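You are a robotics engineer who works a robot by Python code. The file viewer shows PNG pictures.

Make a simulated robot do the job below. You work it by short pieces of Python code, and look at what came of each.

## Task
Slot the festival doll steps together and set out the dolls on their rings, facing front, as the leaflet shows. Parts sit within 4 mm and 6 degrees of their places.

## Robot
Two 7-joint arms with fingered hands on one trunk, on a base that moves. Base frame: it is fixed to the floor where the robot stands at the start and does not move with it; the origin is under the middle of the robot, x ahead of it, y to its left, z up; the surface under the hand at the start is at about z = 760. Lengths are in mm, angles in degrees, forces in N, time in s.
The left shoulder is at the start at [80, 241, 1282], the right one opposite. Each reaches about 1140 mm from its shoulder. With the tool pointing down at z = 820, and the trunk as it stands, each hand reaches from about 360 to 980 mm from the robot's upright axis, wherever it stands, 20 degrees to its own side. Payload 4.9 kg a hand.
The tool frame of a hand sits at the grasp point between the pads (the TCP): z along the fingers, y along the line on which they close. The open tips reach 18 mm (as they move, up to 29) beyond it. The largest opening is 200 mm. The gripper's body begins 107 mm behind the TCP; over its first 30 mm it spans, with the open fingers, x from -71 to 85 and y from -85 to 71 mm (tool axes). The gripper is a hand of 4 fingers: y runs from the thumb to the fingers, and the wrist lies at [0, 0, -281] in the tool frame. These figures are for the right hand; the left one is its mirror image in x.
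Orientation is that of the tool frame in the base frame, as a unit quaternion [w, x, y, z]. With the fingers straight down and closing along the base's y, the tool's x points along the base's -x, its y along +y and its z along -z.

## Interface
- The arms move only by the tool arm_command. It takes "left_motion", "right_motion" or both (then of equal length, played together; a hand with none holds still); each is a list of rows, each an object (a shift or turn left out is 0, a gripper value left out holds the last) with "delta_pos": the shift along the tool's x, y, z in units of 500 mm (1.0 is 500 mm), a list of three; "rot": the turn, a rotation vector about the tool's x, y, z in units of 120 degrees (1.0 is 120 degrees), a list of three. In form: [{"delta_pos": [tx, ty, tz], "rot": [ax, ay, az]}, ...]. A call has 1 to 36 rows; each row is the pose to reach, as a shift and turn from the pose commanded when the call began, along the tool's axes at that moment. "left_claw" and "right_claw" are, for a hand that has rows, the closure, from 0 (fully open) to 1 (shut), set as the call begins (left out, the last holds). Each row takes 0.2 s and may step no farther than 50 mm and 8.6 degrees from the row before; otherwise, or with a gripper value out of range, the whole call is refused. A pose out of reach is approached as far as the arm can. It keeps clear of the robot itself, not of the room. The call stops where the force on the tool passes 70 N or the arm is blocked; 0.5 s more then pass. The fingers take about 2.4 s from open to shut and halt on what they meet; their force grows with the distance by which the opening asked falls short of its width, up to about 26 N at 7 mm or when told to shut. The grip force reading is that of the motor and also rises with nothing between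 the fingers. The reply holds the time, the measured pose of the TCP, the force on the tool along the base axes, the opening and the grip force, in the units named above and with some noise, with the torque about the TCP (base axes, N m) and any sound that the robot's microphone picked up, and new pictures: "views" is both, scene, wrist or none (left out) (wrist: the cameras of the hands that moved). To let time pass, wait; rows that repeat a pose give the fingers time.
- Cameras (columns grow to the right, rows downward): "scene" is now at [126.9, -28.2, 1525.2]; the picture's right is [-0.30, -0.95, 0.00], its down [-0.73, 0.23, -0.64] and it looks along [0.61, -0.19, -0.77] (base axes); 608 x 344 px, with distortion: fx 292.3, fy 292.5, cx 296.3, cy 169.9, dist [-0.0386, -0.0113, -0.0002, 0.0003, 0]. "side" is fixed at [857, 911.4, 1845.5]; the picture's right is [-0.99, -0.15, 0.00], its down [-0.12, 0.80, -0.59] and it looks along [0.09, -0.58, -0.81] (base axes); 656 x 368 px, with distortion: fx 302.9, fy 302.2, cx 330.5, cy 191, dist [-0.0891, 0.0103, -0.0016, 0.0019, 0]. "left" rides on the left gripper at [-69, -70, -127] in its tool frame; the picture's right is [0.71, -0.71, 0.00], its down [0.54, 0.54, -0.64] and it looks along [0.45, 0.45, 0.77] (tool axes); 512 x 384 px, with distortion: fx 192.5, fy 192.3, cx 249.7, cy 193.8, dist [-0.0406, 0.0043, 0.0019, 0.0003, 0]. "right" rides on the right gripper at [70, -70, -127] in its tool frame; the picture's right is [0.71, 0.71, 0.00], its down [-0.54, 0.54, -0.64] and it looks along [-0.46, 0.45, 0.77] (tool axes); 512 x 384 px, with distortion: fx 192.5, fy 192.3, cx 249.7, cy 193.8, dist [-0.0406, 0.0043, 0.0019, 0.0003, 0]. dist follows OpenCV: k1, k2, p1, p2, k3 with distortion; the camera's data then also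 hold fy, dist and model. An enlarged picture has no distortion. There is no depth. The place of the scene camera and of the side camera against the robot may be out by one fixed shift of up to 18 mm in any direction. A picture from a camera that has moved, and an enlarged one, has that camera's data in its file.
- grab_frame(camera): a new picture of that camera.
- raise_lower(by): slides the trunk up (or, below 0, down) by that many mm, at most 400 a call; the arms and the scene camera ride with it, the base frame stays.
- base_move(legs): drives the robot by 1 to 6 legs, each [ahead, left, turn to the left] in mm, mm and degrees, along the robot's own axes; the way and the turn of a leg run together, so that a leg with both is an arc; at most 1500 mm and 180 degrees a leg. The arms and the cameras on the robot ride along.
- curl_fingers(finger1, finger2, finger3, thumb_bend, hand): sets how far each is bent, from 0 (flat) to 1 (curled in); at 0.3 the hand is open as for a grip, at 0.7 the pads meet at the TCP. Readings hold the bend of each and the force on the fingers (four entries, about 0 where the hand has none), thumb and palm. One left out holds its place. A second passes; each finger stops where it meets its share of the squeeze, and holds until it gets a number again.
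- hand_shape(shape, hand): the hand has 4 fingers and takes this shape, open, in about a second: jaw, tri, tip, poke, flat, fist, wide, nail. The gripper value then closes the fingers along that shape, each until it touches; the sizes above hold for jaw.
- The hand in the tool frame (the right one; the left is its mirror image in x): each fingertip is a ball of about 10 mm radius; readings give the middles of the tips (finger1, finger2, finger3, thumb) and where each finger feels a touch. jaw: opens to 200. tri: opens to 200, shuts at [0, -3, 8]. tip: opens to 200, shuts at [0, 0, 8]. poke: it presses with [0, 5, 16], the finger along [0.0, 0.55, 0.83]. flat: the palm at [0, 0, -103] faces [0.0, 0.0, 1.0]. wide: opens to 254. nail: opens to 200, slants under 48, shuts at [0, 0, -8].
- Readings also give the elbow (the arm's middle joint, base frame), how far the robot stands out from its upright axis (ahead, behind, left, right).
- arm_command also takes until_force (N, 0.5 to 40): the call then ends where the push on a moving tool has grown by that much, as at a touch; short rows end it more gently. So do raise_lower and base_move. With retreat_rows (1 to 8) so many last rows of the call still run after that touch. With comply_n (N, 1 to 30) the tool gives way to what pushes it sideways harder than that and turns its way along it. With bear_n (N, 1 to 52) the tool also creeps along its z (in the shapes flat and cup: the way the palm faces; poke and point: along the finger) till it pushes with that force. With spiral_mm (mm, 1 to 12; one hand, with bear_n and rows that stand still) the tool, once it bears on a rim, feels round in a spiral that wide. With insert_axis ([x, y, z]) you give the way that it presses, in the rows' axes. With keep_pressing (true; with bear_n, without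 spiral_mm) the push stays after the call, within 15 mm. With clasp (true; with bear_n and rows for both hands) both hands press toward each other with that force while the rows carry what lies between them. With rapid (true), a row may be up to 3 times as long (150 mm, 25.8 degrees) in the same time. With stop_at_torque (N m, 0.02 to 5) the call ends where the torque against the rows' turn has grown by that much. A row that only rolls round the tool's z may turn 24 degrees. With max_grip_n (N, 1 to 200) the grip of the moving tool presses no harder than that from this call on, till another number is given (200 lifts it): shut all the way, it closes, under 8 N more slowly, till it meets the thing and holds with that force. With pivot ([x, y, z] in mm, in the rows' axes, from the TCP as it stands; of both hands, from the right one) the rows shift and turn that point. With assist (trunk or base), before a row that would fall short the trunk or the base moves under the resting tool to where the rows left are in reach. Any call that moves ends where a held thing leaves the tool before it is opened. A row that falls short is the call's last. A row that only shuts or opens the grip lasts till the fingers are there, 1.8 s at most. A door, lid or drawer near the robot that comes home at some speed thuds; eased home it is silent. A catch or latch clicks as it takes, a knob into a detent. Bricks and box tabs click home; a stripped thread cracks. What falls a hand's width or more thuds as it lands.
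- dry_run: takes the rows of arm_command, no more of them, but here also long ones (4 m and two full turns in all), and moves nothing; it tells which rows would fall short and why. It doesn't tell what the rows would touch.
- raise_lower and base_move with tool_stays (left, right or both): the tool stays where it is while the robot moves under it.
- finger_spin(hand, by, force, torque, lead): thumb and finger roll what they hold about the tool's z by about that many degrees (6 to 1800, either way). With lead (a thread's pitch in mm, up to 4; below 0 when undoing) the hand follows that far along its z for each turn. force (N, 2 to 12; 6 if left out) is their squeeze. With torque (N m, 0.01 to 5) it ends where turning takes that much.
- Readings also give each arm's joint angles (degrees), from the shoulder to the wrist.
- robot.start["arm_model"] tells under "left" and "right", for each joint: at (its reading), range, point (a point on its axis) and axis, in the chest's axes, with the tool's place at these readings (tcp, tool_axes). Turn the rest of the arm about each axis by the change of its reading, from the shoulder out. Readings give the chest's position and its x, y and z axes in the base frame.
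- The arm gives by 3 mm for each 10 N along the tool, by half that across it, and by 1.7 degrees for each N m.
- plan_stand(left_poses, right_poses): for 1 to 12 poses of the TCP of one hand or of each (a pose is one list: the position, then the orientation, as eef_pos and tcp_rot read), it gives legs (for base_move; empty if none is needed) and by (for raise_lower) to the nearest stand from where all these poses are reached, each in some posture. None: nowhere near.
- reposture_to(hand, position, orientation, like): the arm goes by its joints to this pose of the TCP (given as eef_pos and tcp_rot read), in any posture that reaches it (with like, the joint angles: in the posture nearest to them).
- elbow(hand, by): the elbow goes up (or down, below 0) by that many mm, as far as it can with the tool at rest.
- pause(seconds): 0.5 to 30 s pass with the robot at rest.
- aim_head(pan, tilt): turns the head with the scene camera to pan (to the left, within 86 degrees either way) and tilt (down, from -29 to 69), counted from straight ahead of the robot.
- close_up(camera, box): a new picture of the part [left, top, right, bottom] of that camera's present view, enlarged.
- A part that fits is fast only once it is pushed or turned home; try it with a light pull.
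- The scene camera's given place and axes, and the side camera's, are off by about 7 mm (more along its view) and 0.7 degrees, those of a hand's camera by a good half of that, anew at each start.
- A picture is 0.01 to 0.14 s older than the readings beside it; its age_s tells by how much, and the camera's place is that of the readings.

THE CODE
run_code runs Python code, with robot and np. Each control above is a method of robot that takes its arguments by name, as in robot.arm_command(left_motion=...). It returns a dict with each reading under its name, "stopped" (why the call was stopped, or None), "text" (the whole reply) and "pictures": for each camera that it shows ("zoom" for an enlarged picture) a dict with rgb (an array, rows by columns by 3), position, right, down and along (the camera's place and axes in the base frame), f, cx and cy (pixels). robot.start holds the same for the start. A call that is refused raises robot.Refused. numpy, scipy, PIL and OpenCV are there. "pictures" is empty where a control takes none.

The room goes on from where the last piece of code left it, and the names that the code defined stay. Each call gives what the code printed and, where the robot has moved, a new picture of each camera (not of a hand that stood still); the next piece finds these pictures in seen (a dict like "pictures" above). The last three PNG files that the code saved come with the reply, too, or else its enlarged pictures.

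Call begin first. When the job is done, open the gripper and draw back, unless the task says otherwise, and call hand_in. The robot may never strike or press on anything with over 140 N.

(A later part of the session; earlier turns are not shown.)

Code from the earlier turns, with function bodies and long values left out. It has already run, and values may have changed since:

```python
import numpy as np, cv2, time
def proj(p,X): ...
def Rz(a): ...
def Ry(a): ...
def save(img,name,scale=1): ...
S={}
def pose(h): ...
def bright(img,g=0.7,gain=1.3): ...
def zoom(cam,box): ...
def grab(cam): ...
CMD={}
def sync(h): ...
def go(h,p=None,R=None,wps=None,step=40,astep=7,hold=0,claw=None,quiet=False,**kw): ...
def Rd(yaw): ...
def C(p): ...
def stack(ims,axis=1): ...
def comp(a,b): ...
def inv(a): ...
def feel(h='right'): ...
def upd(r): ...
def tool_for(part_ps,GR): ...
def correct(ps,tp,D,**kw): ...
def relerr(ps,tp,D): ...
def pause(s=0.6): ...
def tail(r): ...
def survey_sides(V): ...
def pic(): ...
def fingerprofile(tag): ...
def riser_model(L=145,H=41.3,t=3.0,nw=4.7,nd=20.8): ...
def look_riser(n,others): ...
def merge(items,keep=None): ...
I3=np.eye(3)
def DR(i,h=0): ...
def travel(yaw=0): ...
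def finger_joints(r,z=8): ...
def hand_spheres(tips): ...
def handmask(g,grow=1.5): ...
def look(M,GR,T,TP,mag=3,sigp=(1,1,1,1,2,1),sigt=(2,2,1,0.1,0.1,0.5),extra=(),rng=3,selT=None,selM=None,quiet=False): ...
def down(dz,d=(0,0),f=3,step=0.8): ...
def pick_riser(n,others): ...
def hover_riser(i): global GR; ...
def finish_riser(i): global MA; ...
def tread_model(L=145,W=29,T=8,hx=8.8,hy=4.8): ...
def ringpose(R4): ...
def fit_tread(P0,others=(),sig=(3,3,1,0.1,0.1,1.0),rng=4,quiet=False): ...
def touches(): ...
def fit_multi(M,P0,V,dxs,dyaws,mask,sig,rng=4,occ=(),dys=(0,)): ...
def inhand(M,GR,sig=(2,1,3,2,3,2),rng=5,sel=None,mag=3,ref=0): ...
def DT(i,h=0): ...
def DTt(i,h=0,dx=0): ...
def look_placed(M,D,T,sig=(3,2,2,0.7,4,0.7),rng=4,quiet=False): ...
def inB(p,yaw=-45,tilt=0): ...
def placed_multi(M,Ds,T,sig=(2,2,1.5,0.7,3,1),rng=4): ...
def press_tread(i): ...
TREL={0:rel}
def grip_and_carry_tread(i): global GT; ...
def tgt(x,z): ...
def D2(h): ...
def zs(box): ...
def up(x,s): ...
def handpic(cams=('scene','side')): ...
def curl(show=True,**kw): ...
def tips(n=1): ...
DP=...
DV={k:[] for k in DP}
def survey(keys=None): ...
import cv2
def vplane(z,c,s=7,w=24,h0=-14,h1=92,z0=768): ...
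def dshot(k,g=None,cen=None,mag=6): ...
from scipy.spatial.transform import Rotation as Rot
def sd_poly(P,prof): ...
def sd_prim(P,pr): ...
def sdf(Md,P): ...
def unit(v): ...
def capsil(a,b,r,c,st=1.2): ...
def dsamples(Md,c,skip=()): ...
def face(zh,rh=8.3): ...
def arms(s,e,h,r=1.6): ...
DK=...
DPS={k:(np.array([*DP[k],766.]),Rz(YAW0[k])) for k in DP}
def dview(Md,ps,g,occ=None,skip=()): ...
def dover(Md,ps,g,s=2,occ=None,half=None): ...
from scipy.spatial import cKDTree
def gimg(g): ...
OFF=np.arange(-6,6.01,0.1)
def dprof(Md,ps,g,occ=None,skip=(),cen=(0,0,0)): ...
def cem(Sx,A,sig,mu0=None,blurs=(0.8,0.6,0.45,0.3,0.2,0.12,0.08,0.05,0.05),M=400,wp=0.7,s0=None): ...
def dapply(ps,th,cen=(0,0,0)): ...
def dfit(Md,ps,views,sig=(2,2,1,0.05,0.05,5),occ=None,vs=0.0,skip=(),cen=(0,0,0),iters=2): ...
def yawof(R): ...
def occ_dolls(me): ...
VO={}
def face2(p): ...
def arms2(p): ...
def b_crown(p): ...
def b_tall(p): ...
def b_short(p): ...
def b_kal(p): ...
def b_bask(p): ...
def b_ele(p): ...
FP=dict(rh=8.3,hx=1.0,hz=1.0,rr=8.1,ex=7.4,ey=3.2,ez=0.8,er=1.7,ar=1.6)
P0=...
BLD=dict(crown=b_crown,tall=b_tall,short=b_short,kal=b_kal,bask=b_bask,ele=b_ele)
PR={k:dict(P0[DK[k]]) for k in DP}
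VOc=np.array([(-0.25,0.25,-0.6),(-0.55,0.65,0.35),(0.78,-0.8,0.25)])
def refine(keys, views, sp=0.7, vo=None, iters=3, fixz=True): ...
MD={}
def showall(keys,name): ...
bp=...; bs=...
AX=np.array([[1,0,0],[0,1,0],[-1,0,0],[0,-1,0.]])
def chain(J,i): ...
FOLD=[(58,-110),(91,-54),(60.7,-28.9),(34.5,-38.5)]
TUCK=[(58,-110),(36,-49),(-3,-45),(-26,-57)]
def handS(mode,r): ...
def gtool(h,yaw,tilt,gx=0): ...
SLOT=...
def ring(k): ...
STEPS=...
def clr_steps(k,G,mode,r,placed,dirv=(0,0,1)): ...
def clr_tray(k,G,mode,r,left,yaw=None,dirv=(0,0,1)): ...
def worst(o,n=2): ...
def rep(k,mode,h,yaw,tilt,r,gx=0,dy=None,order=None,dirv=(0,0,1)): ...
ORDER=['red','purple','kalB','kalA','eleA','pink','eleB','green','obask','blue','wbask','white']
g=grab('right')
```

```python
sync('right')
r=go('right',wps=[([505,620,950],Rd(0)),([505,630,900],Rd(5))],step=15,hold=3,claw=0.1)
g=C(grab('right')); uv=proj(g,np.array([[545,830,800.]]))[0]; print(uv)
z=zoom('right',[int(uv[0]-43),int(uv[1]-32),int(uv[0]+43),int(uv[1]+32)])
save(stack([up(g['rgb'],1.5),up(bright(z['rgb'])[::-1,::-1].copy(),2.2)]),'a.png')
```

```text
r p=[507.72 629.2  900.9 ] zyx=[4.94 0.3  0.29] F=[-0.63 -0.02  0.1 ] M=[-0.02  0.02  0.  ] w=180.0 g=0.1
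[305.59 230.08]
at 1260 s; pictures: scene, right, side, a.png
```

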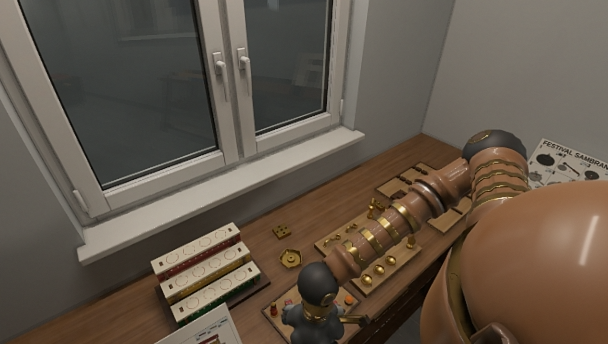

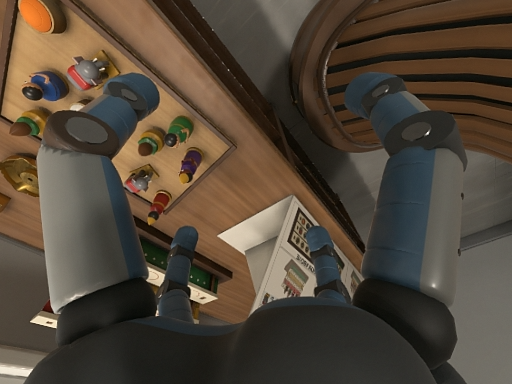

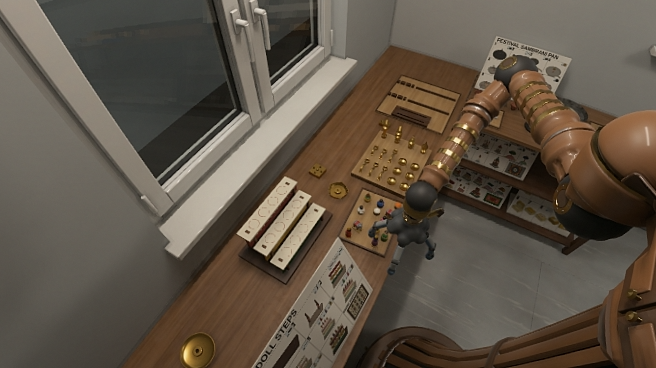

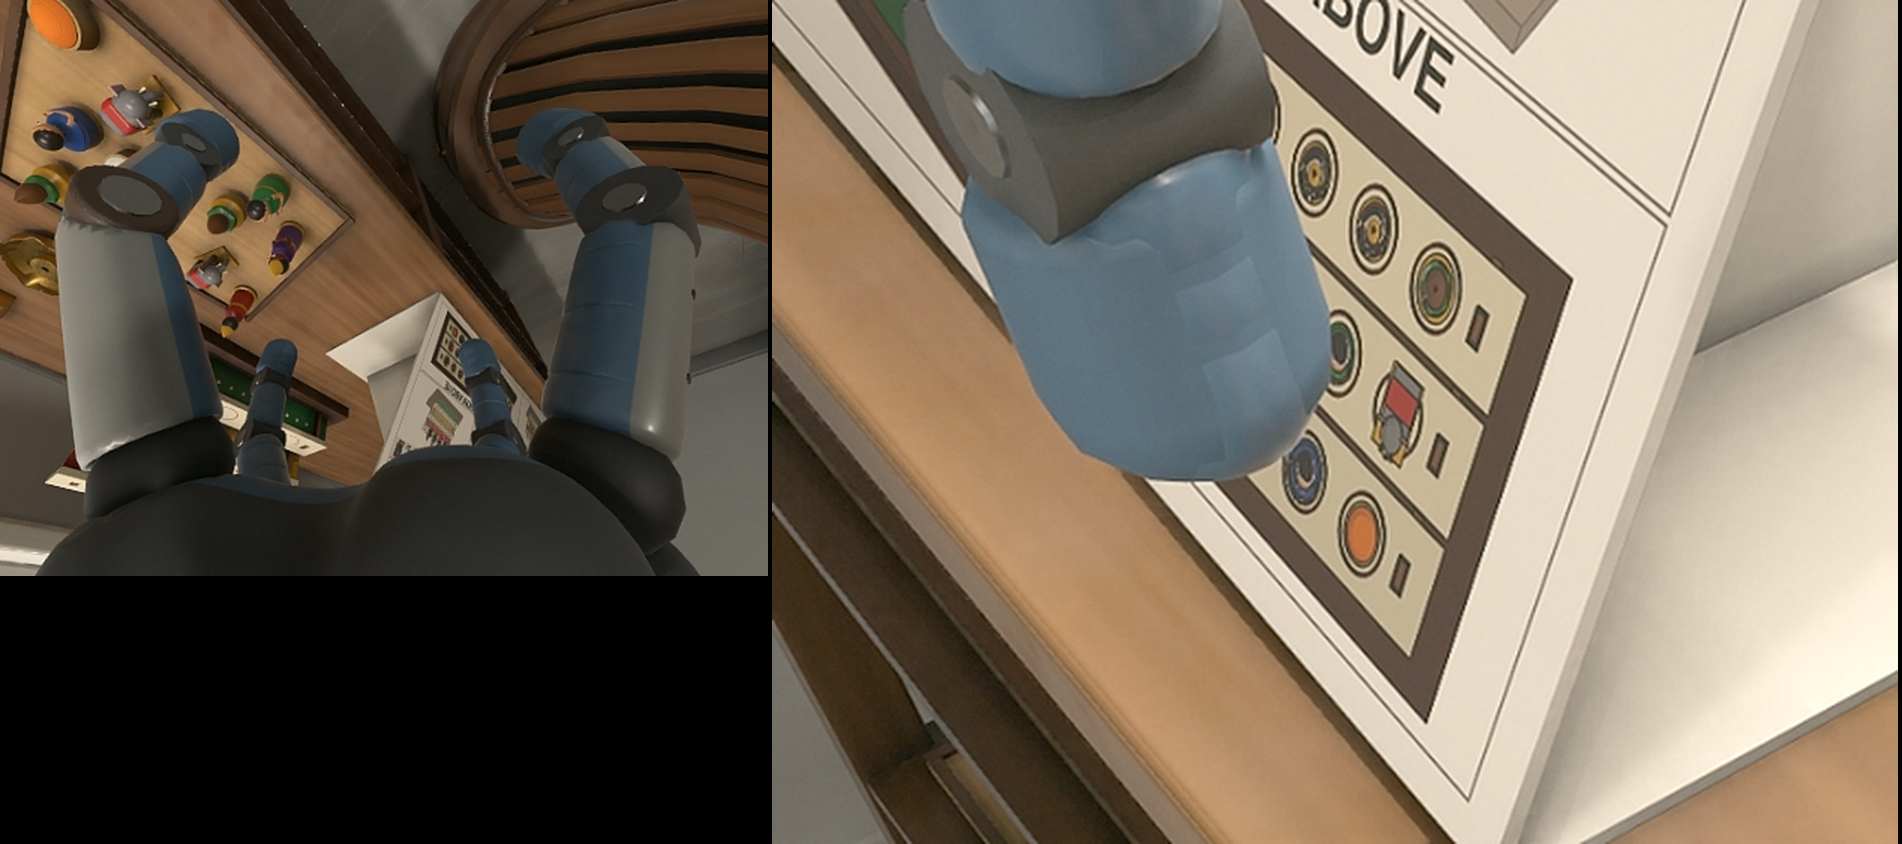

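```python
go('right',wps=[([520,600,960],Rd(5)),([660,560,1000],Rd(20))],step=20,hold=1)
upd(robot.aim_head(pan=-10,tilt=62))
g=grab('scene'); uv=proj(g,np.array([[548,830,800.],[590,915,880.]])); print(uv)
def zs(box):
    r=robot.close_up(camera='scene',box=[int(b) for b in box]); return r['pictures']['zoom']['rgb']
u=uv[0]; a=zs([u[0]-30,u[1]-17,u[0]+30,u[1]+17]); u=uv[1]; b=zs([u[0]-30,u[1]-17,u[0]+30,u[1]+17])
save(up(bright(a,0.6,1.5),3),'a.png'); save(up(bright(b,0.6,1.5),3),'b.png')
```

```text
r p=[ 661.3   561.01 1000.8 ] zyx=[20.23  0.23  0.28] F=[ 0.51 -0.24 -0.2 ] M=[-0.    0.01  0.02] w=180.0 g=0.1
[[308.99 213.28]
 [278.24 195.1 ]]
at 1265 s; pictures: scene, right, side, a.png, b.png
```

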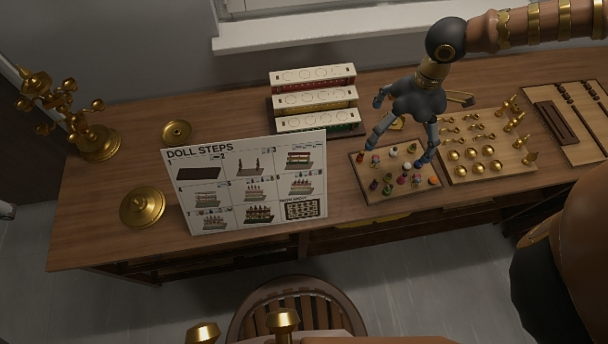

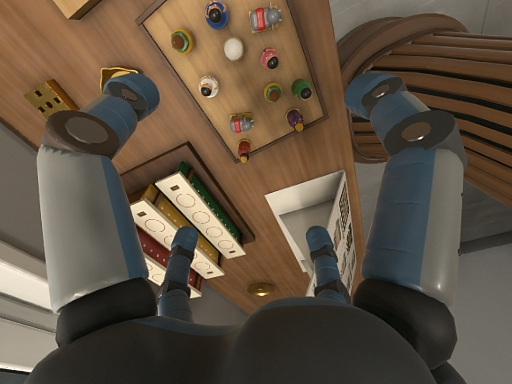

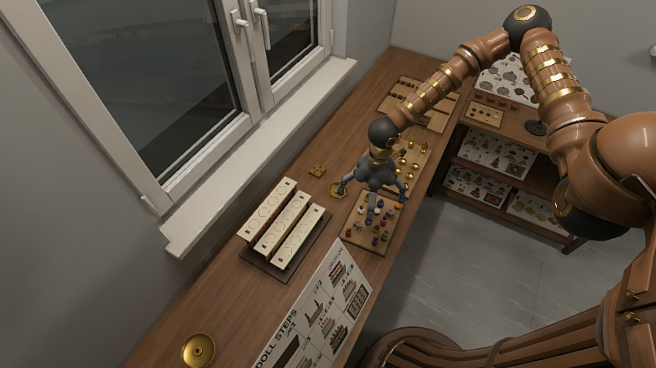

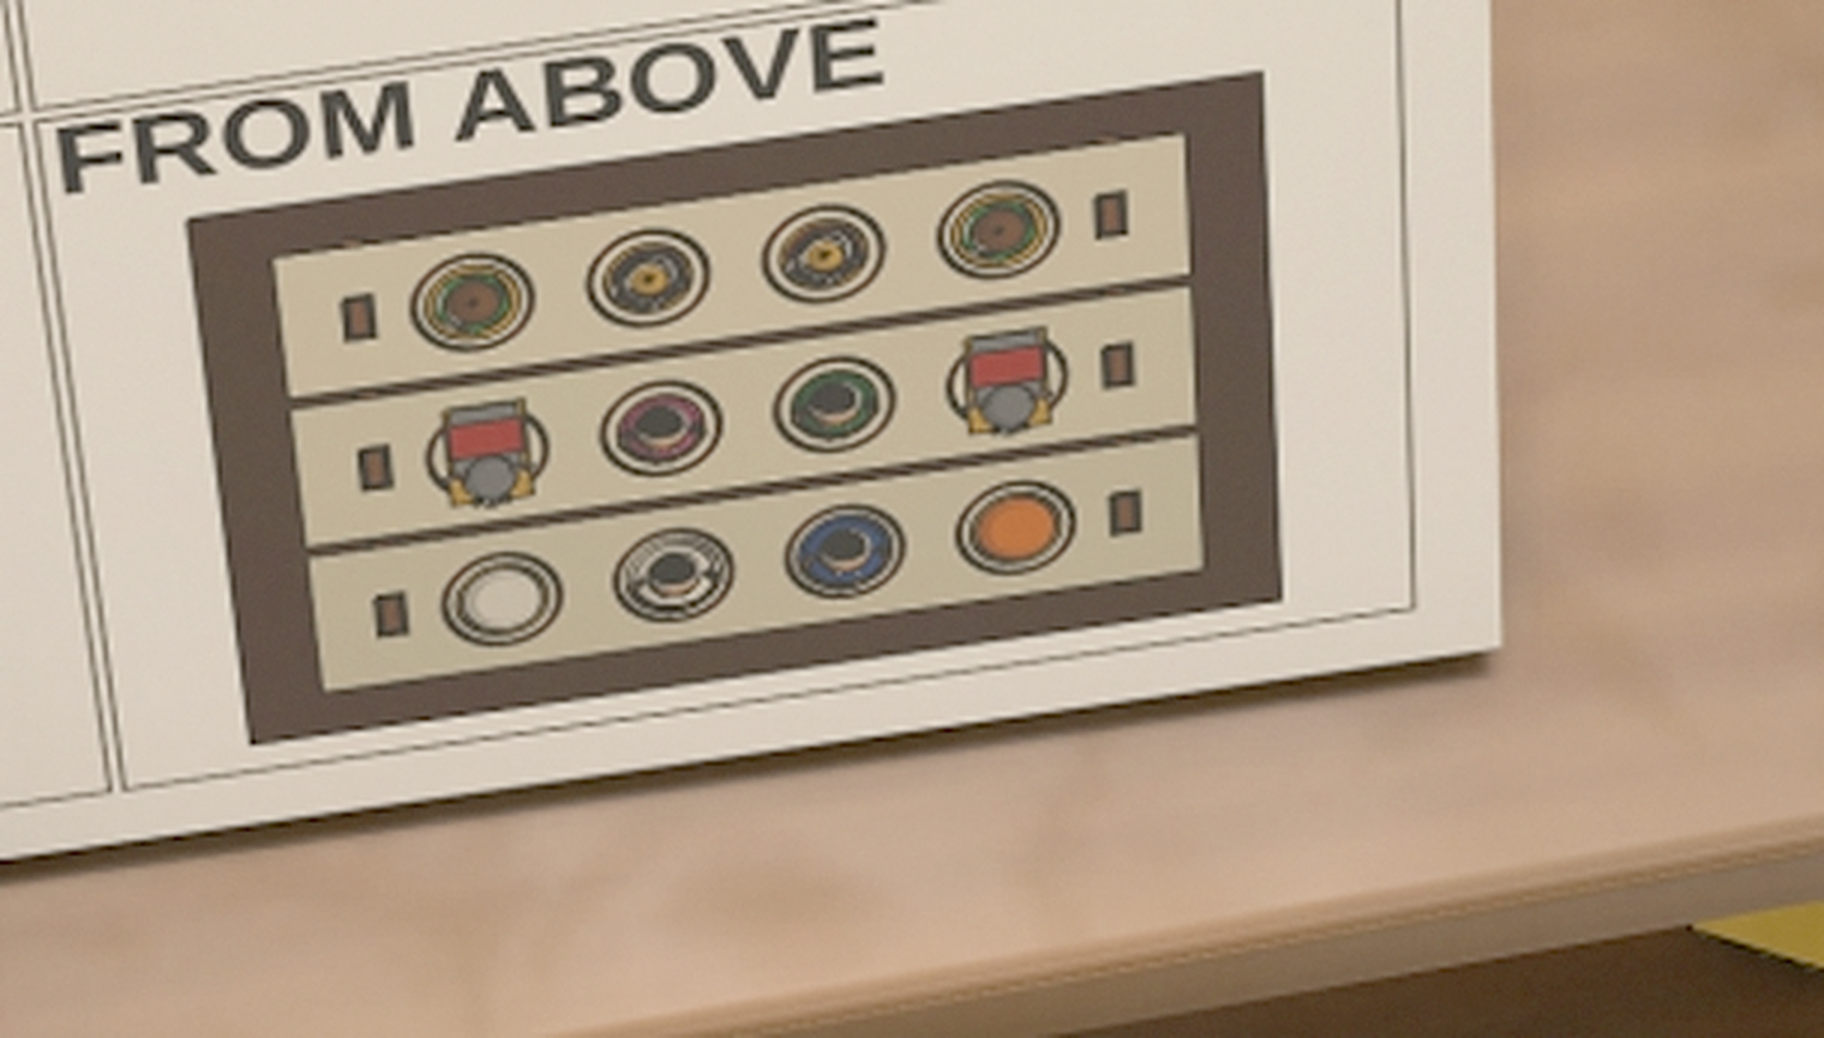

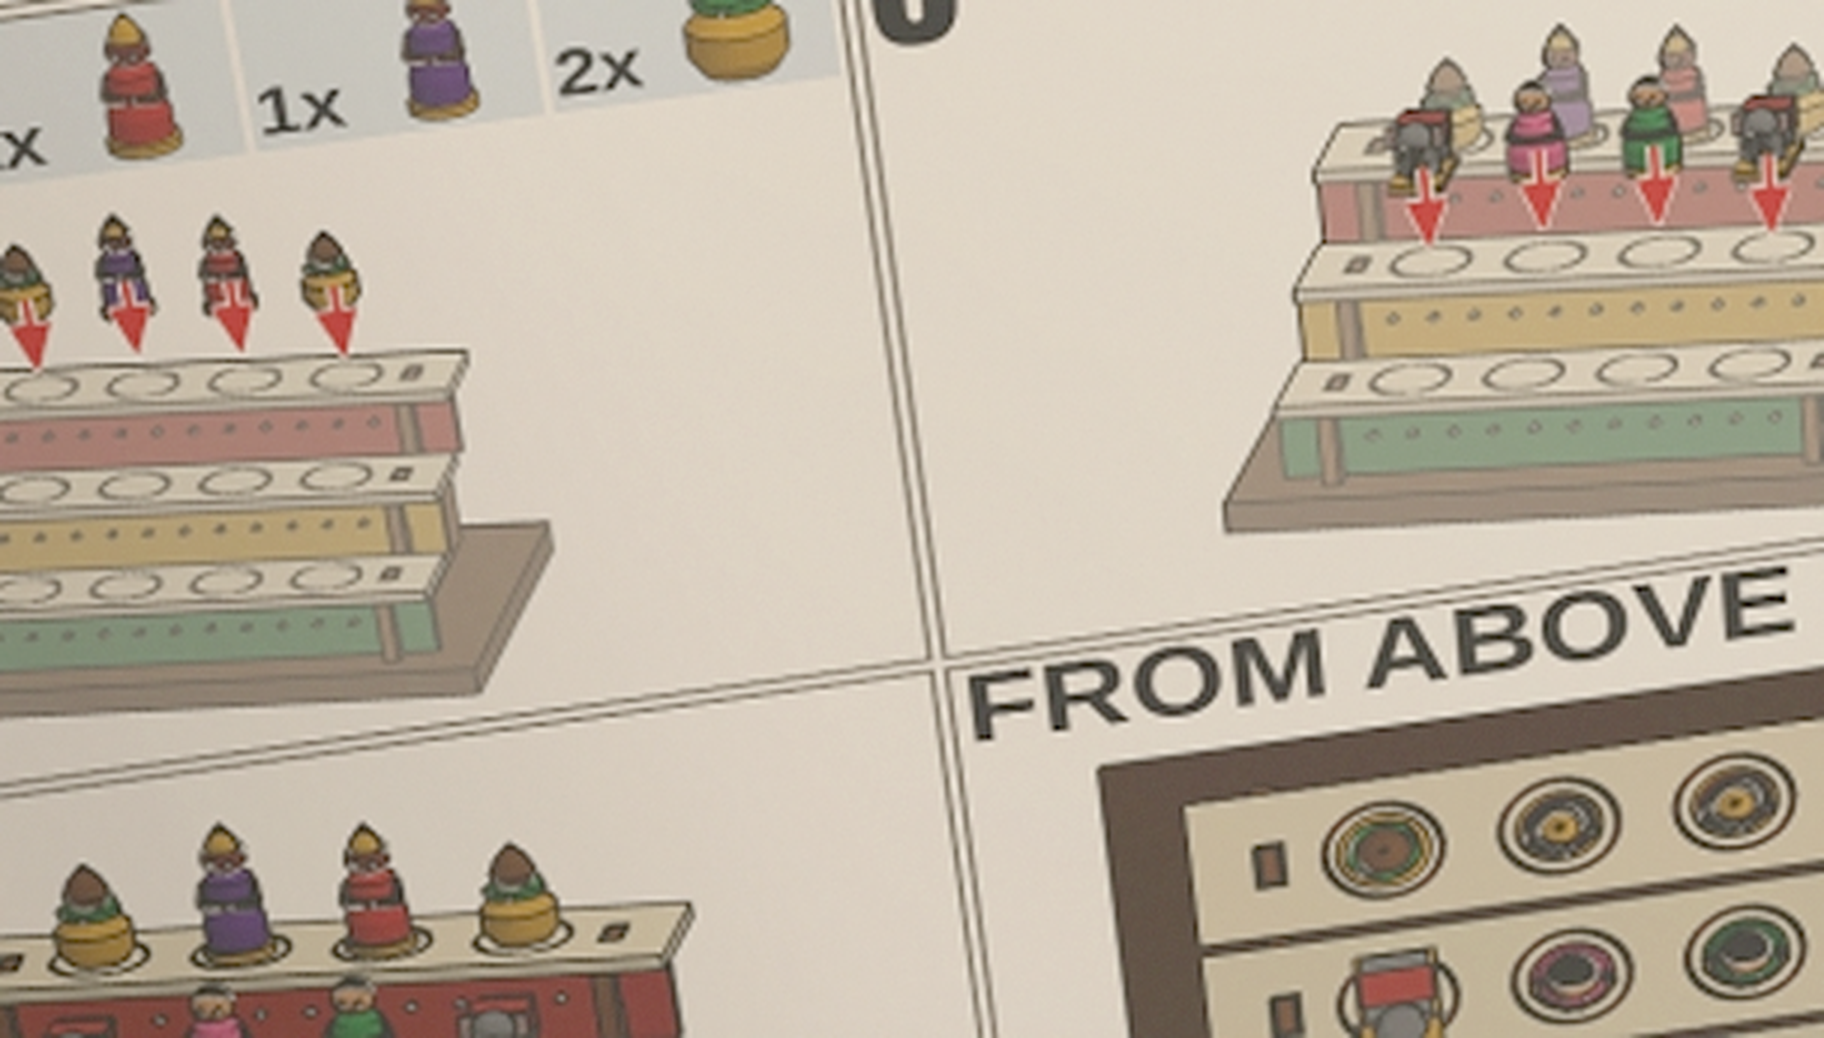

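```python
A3=up(a,3)
src=np.float32([[275,258],[1185,135],[1203,570],[324,691]]); s=8
dst=np.float32([[0,0],[290*s,0],[290*s,182*s],[0,182*s]])
Hh=cv2.getPerspectiveTransform(src,dst); Rw=cv2.warpPerspective(A3,Hh,(290*s,182*s),flags=cv2.INTER_CUBIC)
def leafang(img,cx,cy,s,r0=9.5,r1=13.5):
    f=np.radians(np.arange(360)); rr=np.arange(r0,r1,0.2)[:,None]
    P=cv2.remap(img.astype(np.float32),(cx+s*rr*np.cos(f)).astype(np.float32),(cy-s*rr*np.sin(f)).astype(np.float32),cv2.INTER_LINEAR)
    gr=np.maximum((P[...,1]-P[...,0])/(P.sum(-1)+30)+0.02,0).mean(0); h=[(gr*np.exp(1j*n*f)).mean() for n in range(8)]
    return (np.degrees(np.angle(h[5]))/5)%72, np.round(np.abs(h)/abs(h[0]),2)
ims=[]
for cx in (61,229):
    print('leaflet',leafang(Rw,cx*s,29*s,s)); ims.append(up(bright(Rw[4*s:54*s,(cx-25)*s:(cx+25)*s].copy(),0.6,1.5),1.2))
def topimg(g,c,z,s=10,w=25):
    u=np.arange(-w,w,1/s)+.5/s; P=np.array([c[0],c[1],z])+u[None,:,None]*np.array([0,-1.,0])+u[:,None,None]*np.array([-1.,0,0])
    uv=proj(g,P.reshape(-1,3)).reshape(len(u),len(u),2).astype(np.float32); return cv2.remap(g['rgb'],uv[...,0],uv[...,1],cv2.INTER_CUBIC)
g=grab('right')
for k in('kalB','kalA'):
    z=dshot(k,g); ps,sc,_=dfit(MD[k],DPS[k],[z],sig=(1.5,1.5,0.3,0.02,0.02,0.02)); im=topimg(z,ps[0],ps[0][2]+31); print(k,ps[0],sc,leafang(im,250,250,10,11,13.5)); ims.append(up(im,0.96))
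save(stack(ims),'a.png')
```

```text
leaflet (np.float64(54.1323205406232), array([1.  , 0.16, 0.14, 0.07, 0.03, 0.44, 0.12, 0.05]))
leaflet (np.float64(53.59010847937582), array([1.  , 0.15, 0.15, 0.01, 0.03, 0.43, 0.13, 0.03]))
kalB [615.33 550.69 767.03] 0.5439320049811642 (np.float64(19.291457908144523), array([1.  , 0.34, 0.04, 0.07, 0.17, 0.23, 0.13, 0.08]))
kalA [707.2  432.37 766.99] 0.5871572731728336 (np.float64(23.99606003552781), array([1.  , 0.37, 0.13, 0.07, 0.14, 0.25, 0.12, 0.09]))
at 1265 s; pictures: a.png
```

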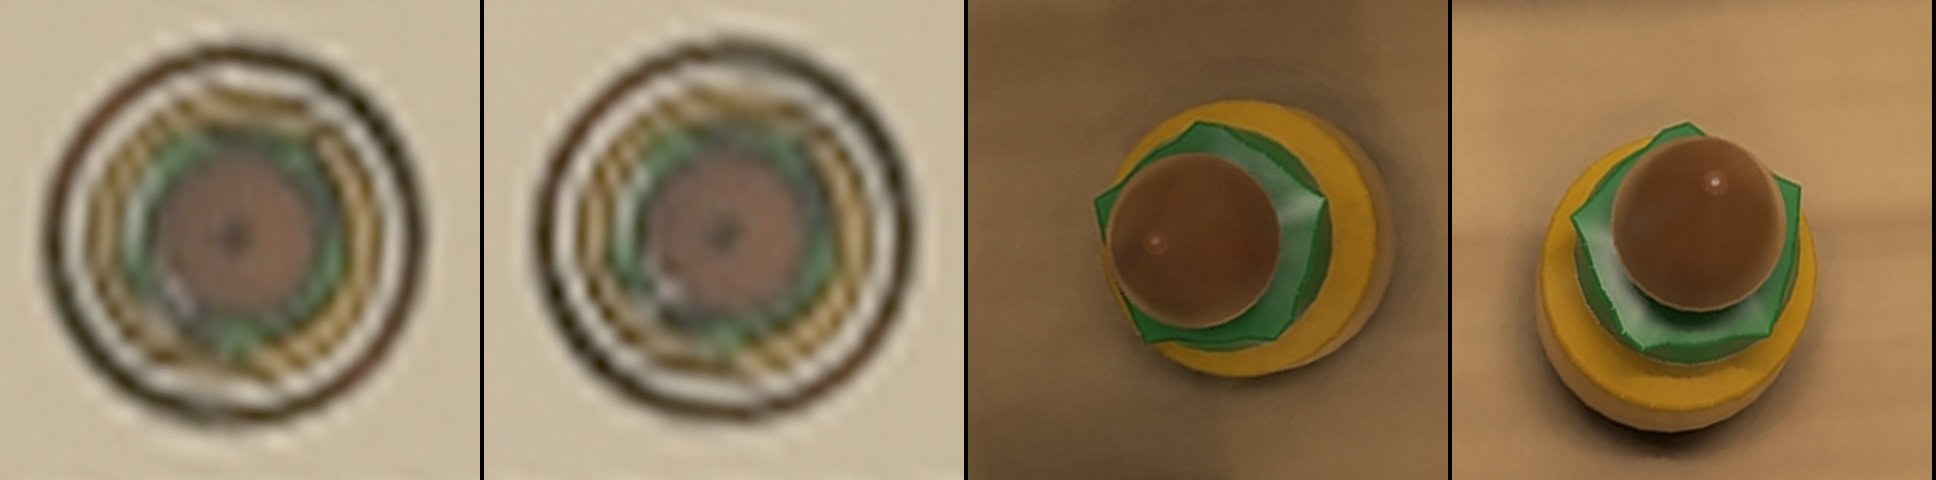

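```python
def pol(r,a,z): return (r*np.cos(np.radians(a)),r*np.sin(np.radians(a)),z)
LEAF=[('line',pol(12.5,180+72*i,31.8),pol(11.3,180+72*i+s*22,30.3)) for i in range(5) for s in(1,-1)]
for k,y in(('kalB',-33.7),('kalA',-31.9)): MD[k]=b_kal(PR[k])+LEAF; DPS[k]=(DPS[k][0],Rz(y))
def face2(p):
    zh=p['zh']; return [('sph',(0,0,zh),p['rh']),('sph',(p['hx'],0,zh+p['hz']),p['rr'])]+[('sph',(-p['ex'],s*p['ey'],zh+p['ez']),p['er']) for s in(1,-1)]+[('sph',(-p['px'],s*p['py'],zh+p['pz']),p['pr']) for s in(1,-1)]
for k in('red','purple','pink','green','white','blue'): PR[k].update(ex=7.4,ey=3.15,er=1.55,px=8.5,py=3.3,pz=0.65,pr=0.9); MD[k]=BLD[DK[k]](PR[k])
MODE='jaw'; LEFT=list(ORDER); PLACED={}
def occ_hand(Xw,g):
    T=np.array(S['right_fingertips'],float); Z=[]
    for i in range(4):
        if MODE=='pinch' and i in(0,2): Z.append(chain(FOLD if i==0 else TUCK,i))
        else: Z.append(chain(finger_joints(max(10,T[i]@AX[i])),i))
    p,R=g['tool']; P=np.concatenate([z[0] for z in Z])@R.T+p; Rr=np.concatenate([z[1] for z in Z])+0.3
    c=g['position']; v=Xw-c; L=np.linalg.norm(v,axis=1); v=v/L[:,None]; t=np.clip(v@(P-c).T,0,L[:,None]-2.0)
    return (np.linalg.norm(c+t[...,None]*v[:,None]-P,axis=-1)<Rr).any(1)
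def occ_all(k):
    od=occ_dolls(k); return lambda X,g: occ_hand(X,g)|od(X,g)
HT={'crown':70,'tall':57,'short':45,'kal':52,'bask':30,'ele':40}
def dpics(k,ps):
    g=C(grab('right')); H=HT[DK[k]]; Z=[dshot(k,g,cen=ps[0]+ps[1][:,2]*H/2)]
    if Z[0] is not None and Z[0]['f']<950:
        uv=proj(g,(ps[0]+ps[1][:,2]*(PR[k]['zh']-6 if 'zh' in PR[k] else H/2))[None])[0]; l=int(np.clip(uv[0]-43,0,426)); t=int(np.clip(uv[1]-32,0,320)); Z.append(C(zoom('right',[l,t,l+86,t+64])))
    return Z,g
def eul(R): return Rot.from_matrix(R).as_euler('xyz',degrees=True)
def dlook(k,ps0,sig=(1.5,1.5,0.5,0.02,0.02,3),cen=(0,0,0),iters=3):
    Z,g=dpics(k,ps0); sig=np.array(sig,float)
    if DK[k]=='bask': sig[5]=0.02
    ps,sc,_=dfit(MD[k],ps0,Z,sig=sig,occ=occ_all(k),cen=cen,iters=iters)
    global LAST; LAST=(k,ps,Z,g); return ps,g['tool'],sc
def dshow(name='a.png'):
    k,ps,Z,g=LAST; save(stack([dover(MD[k],ps,z,1.9,occ_all(k)) for z in Z]),name)
def claw_r(r): return 1-(r-10)/100
def setr(r,hold=4):
    if MODE=='jaw': return go('right',claw=claw_r(r),hold=hold,quiet=True)
    b=0.3+(110-r)/250; curl(show=False,finger2=b,thumb_bend=b); pause(1.5)
def approach(k,G,dz,step=3,n=3,tol=0.5,f=None):
    # steer the tool to the grip pose raised by dz, by sight
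    for it in range(n+1):
        ps,tool,sc=dlook(k,DPS[k]); ps=(ps[0],Rz(yawof(ps[1]))); want=comp(ps,G); e=want[0]+[0,0,dz]-tool[0]; dR=want[1]@tool[1].T; a=np.degrees(Rot.from_matrix(dR).as_rotvec())
        print('  ',k,'at',ps[0],'yaw %.1f sc %.2f'%(yawof(ps[1]),sc),'tool err',e,a); DPS[k]=(np.r_[ps[0][:2],DPS[k][0][2]],ps[1])
        if it==n or (np.abs(e[:2]).max()<tol and abs(e[2])<max(tol,0.7) and np.abs(a).max()<2.5): break
        p,R=CMD['right']; kw={} if f is None else dict(until_force=f)
        r=go('right',p+e*(1 if np.linalg.norm(e)>2 else 0.8),(dR if np.abs(a).max()>1.0 else I3)@R,step=step,hold=0 if f else 2,quiet=True,**kw)
        if f: pause(0.5)
        if r['stopped']: print('STOPPED',r['stopped']); feel(); return False
    return True
def hover(k,G,r,dz=45,via=()):
    sync('right'); p,R=pose('right'); T=comp(DPS[k],G)
    go('right',wps=list(via)+[(T[0]*[1,1,0]+[0,0,940],T[1])],step=25,hold=1,**({'claw':claw_r(r)} if MODE=='jaw' else {}))
    go('right',T[0]+[0,0,dz],T[1],step=12,hold=3)
GD={}; GD['red']=gtool(49.6,-75,0)
hover('red',GD['red'],27,50)
ps,tool,sc=dlook('red',DPS['red'],sig=(1.5,1.5,0.5,0.02,0.02,6)); print(ps[0],yawof(ps[1]),sc,S['right_joint angles']); dshow()
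m=handmask(LAST[3]); print(type(m),getattr(m,'shape',None),getattr(m,'dtype',None))
```

```text
r p=[702.64 621.71 938.4 ] zyx=[105.87  -0.26  -0.  ] F=[ 0.58  0.74 -0.9 ] M=[ 0.01 -0.01  0.01] w=37.6 g=0.5
r p=[702.   619.67 874.4 ] zyx=[105.87  -0.1   -0.05] F=[ 0.87  0.53 -0.5 ] M=[-0.02  0.02  0.01] w=34.2 g=0.1
[701.54 621.26 766.84] -175.6034648900945 0.4709272572098634 [53.6, 92.5, -130.7, 112.8, 74.1, -51.8, -131.9]
<class 'dict'> None None
at 1270 s; pictures: scene, right, side, a.png
```

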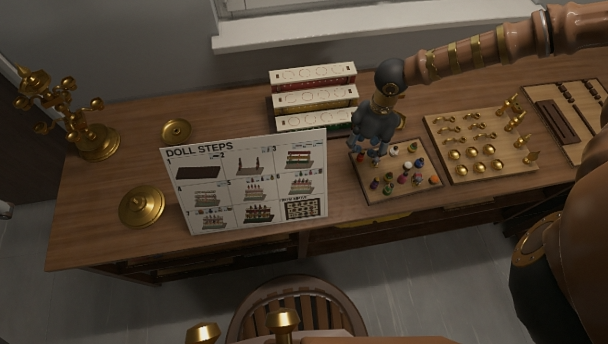

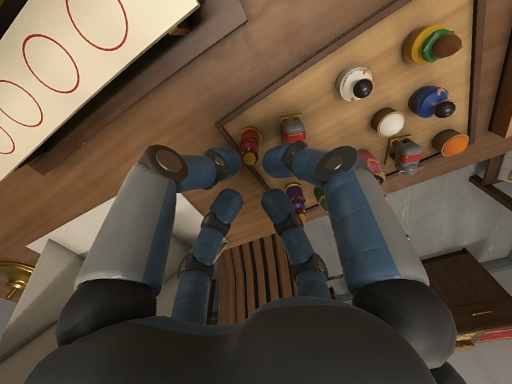

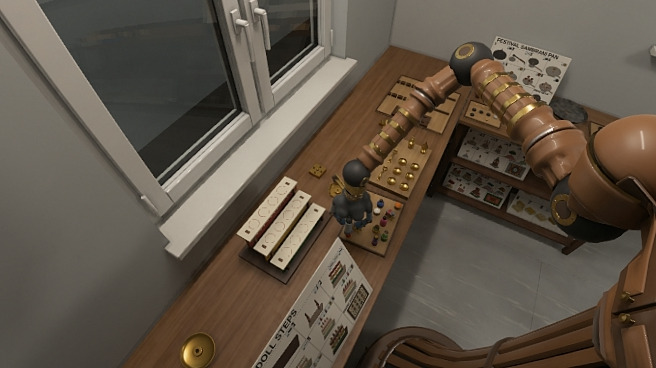

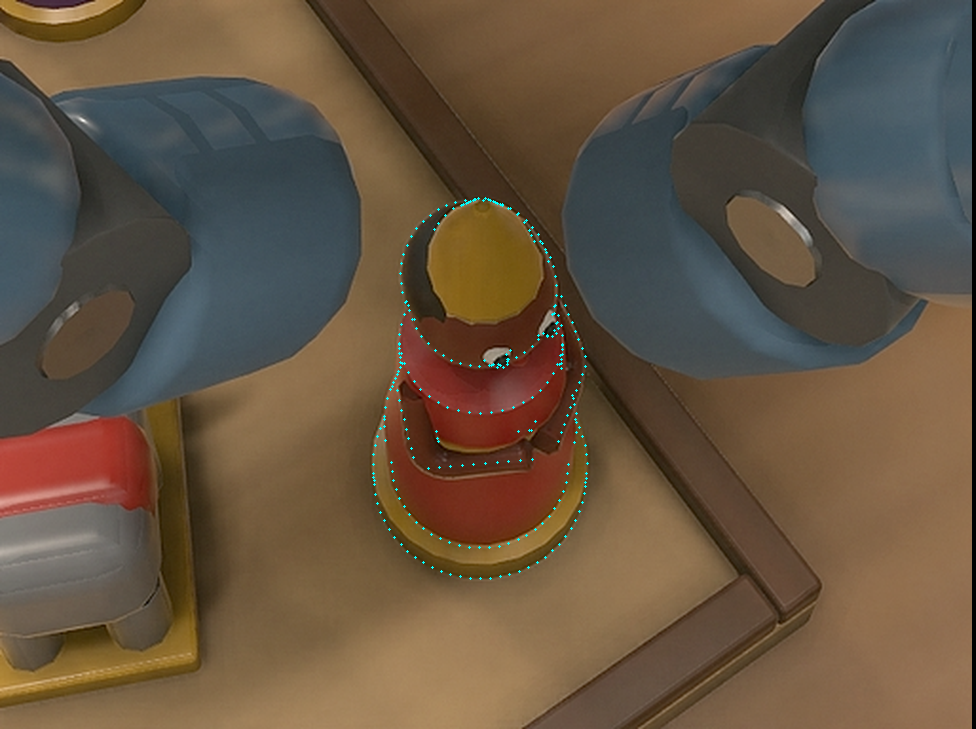

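```python
print({k:(type(v),getattr(v,'shape',None)) for k,v in m.items()})
DPS['red']=(np.r_[ps[0][:2],767],Rz(yawof(ps[1])))
GD['red']=gtool(49.6,-48,0)
T=comp(DPS['red'],GD['red']); go('right',T[0]+[0,0,50],T[1],hold=2); print(S['right_joint angles'])
approach('red',GD['red'],28,step=5,n=2,tol=1.0)
approach('red',GD['red'],0,step=2,n=3,tol=0.5,f=4); feel(); dshow()
```

```text
{'right': (<class 'numpy.ndarray'>, (384, 512))}
r p=[700.92 622.04 872.9 ] zyx=[136.66   0.09   0.14] F=[-0.38  0.18  0.2 ] M=[-0.03  0.01  0.  ] w=34.2 g=0.1
[50.7, 95.5, -133.9, 112.7, 76.1, -47.3, -161.3]
   red at [701.82 619.67 766.96] yaw -174.1 sc 0.47 tool err [  0.9   -2.37 -20.34] [-0.13 -0.09  1.22]
   red at [701.51 620.8  767.5 ] yaw -174.3 sc 0.42 tool err [-1.09  2.51  1.  ] [-0.09  0.13  0.24]
   red at [701.01 620.14 767.25] yaw -173.8 sc 0.44 tool err [ 1.06 -1.33 -1.45] [-0.09  0.13  0.76]
   red at [700.98 620.15 767.24] yaw -173.9 sc 0.44 tool err [  1.03  -1.33 -29.46] [-0.09  0.13  0.65]
   red at [701.79 620.68 766.66] yaw -173.8 sc 0.42 tool err [-1.03 -0.24 -1.04] [-0.09  0.13  0.69]
   red at [701.99 620.44 766.84] yaw -174.0 sc 0.41 tool err [-0.65 -0.1  -0.36] [-0.09  0.13  0.51]
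   red at [700.4  620.81 766.99] yaw -173.9 sc 0.41 tool err [-0.65 -0.85 -0.61] [-0.09  0.13  0.58]
r p=[701.06 621.67 825.2 ] zyx=[137.48  -0.13   0.09] F=[-0.65  0.61  1.1 ] M=[0.05 0.01 0.  ] w=34.2 g=0.0 tips [[26.2, -0.7, 7.8], [-0.4, 26.4, 8.2], [-26.0, 0.2, 8.2], [-0.3, -26.7, 8.0]] ff [0.1, 0.1, 0.0, 0.1, 0.0, 0.0] touch None
at 1282 s; pictures: scene, right, side, a.png
```

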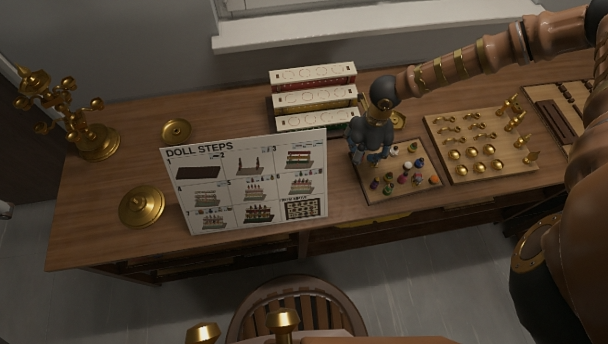

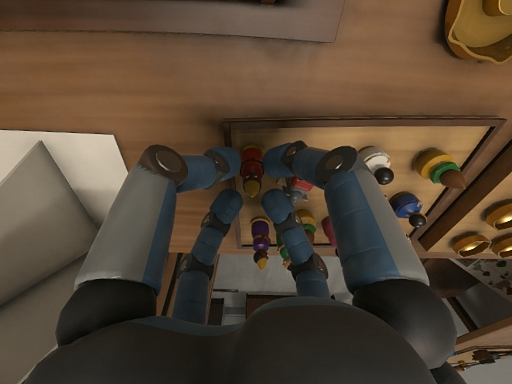

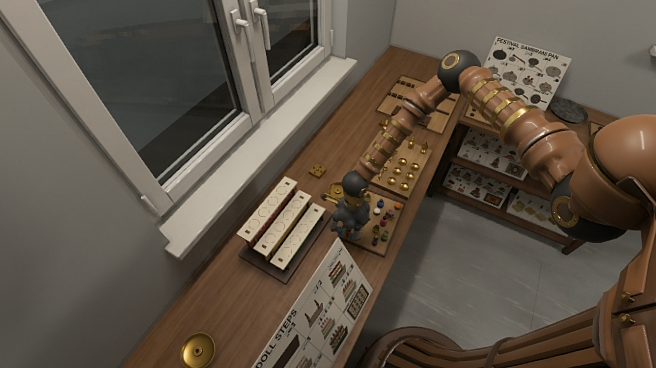

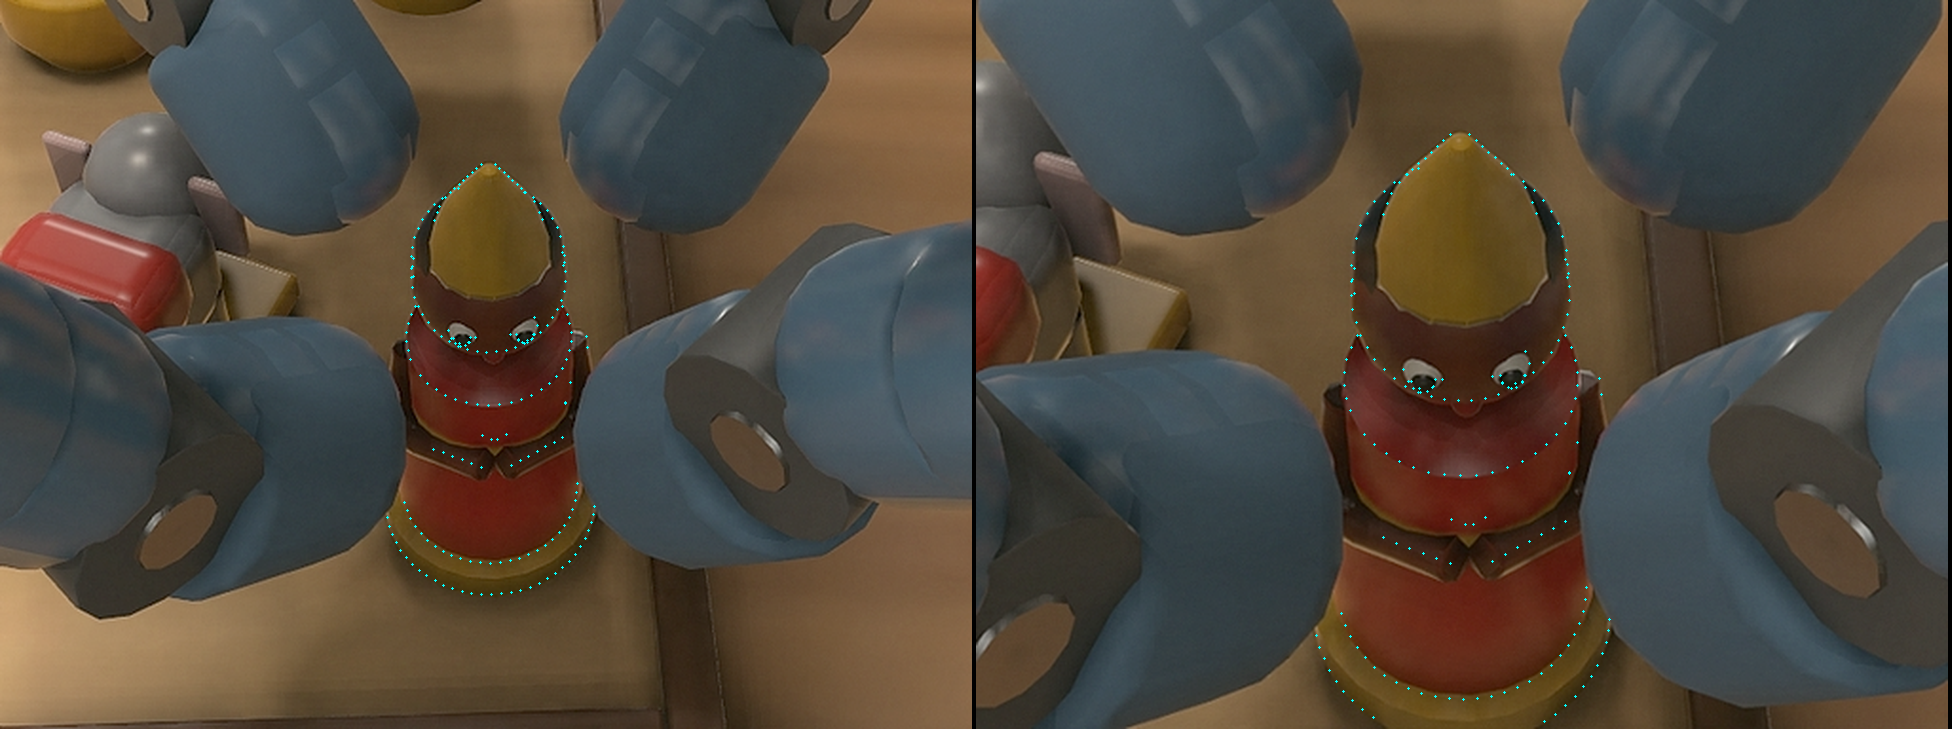

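```python
def inh(k,rel0,sig=(1,1,1,2,2,3)):
    # pose of the held doll in the tool frame
    p,R=pose('right'); cen=(0,0,GH[k]); ps,tool,sc=dlook(k,comp((p,R),rel0),sig=sig,cen=cen); rel=comp(inv(tool),ps)
    print('   in hand: grip point',rel[0]+rel[1]@np.array(cen,float),'doll rpy',eul(ps[1]),'base z %.1f sc %.2f'%(ps[0][2],sc)); return rel,ps,tool
GH={'red':49.6}
r=go('right',claw=1.0,hold=8,max_grip_n=4); pause(1); feel()
rel,ps,tool=inh('red',comp(inv(pose('right')),DPS['red'])); dshow('b.png')
r=go('right',CMD['right'][0]+[0,0,14],step=1.5,hold=1); feel()
rel,ps,tool=inh('red',rel); dshow()
```

```text
r p=[700.97 621.32 824.8 ] zyx=[137.48  -0.13   0.09] F=[0.2  0.61 0.  ] M=[ 0.01  0.   -0.01] w=11.3 g=3.3
r p=[700.94 621.41 824.8 ] zyx=[137.48  -0.13   0.09] F=[-0.68 -1.63  0.4 ] M=[ 0.02 -0.   -0.01] w=12.2 g=3.1 tips [[17.3, -0.5, 7.4], [-1.0, 17.1, 9.0], [-15.4, 0.1, 8.2], [-0.2, -15.6, 8.4]] ff [3.0, 4.9, 2.2, 0.0, 5.1, 0.0] touch [[8.6, 0.9, 6.6], [0.0, 9.9, 6.9], [-7.0, 1.0, 7.2], [-0.4, -6.5, 6.6]]
   in hand: grip point [0.19 3.39 6.79] doll rpy [  -1.11   -1.61 -175.55] base z 768.4 sc 0.39
r p=[700.47 620.07 837.2 ] zyx=[137.48  -0.13   0.09] F=[-0.23 -0.83  0.5 ] M=[-0.01 -0.    0.01] w=11.4 g=4.0
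r p=[700.47 620.07 837.2 ] zyx=[137.48  -0.13   0.09] F=[-0.23 -0.83  0.5 ] M=[-0.01 -0.    0.01] w=11.4 g=4.0 tips [[17.0, 1.4, 8.2], [-1.0, 17.1, 9.0], [-15.4, 0.1, 8.2], [-0.2, -15.6, 8.4]] ff [3.3, 6.3, 2.2, 0.0, 5.8, 0.0] touch [[8.9, 1.2, 7.2], [0.3, 8.6, 6.7], [-7.5, 1.1, 6.9], [0.2, -6.9, 7.0]]
   in hand: grip point [0.56 3.5  6.24] doll rpy [  -0.38   -1.18 -176.1 ] base z 781.4 sc 0.42
at 1289 s; pictures: scene, right, side, b.png, a.png
```

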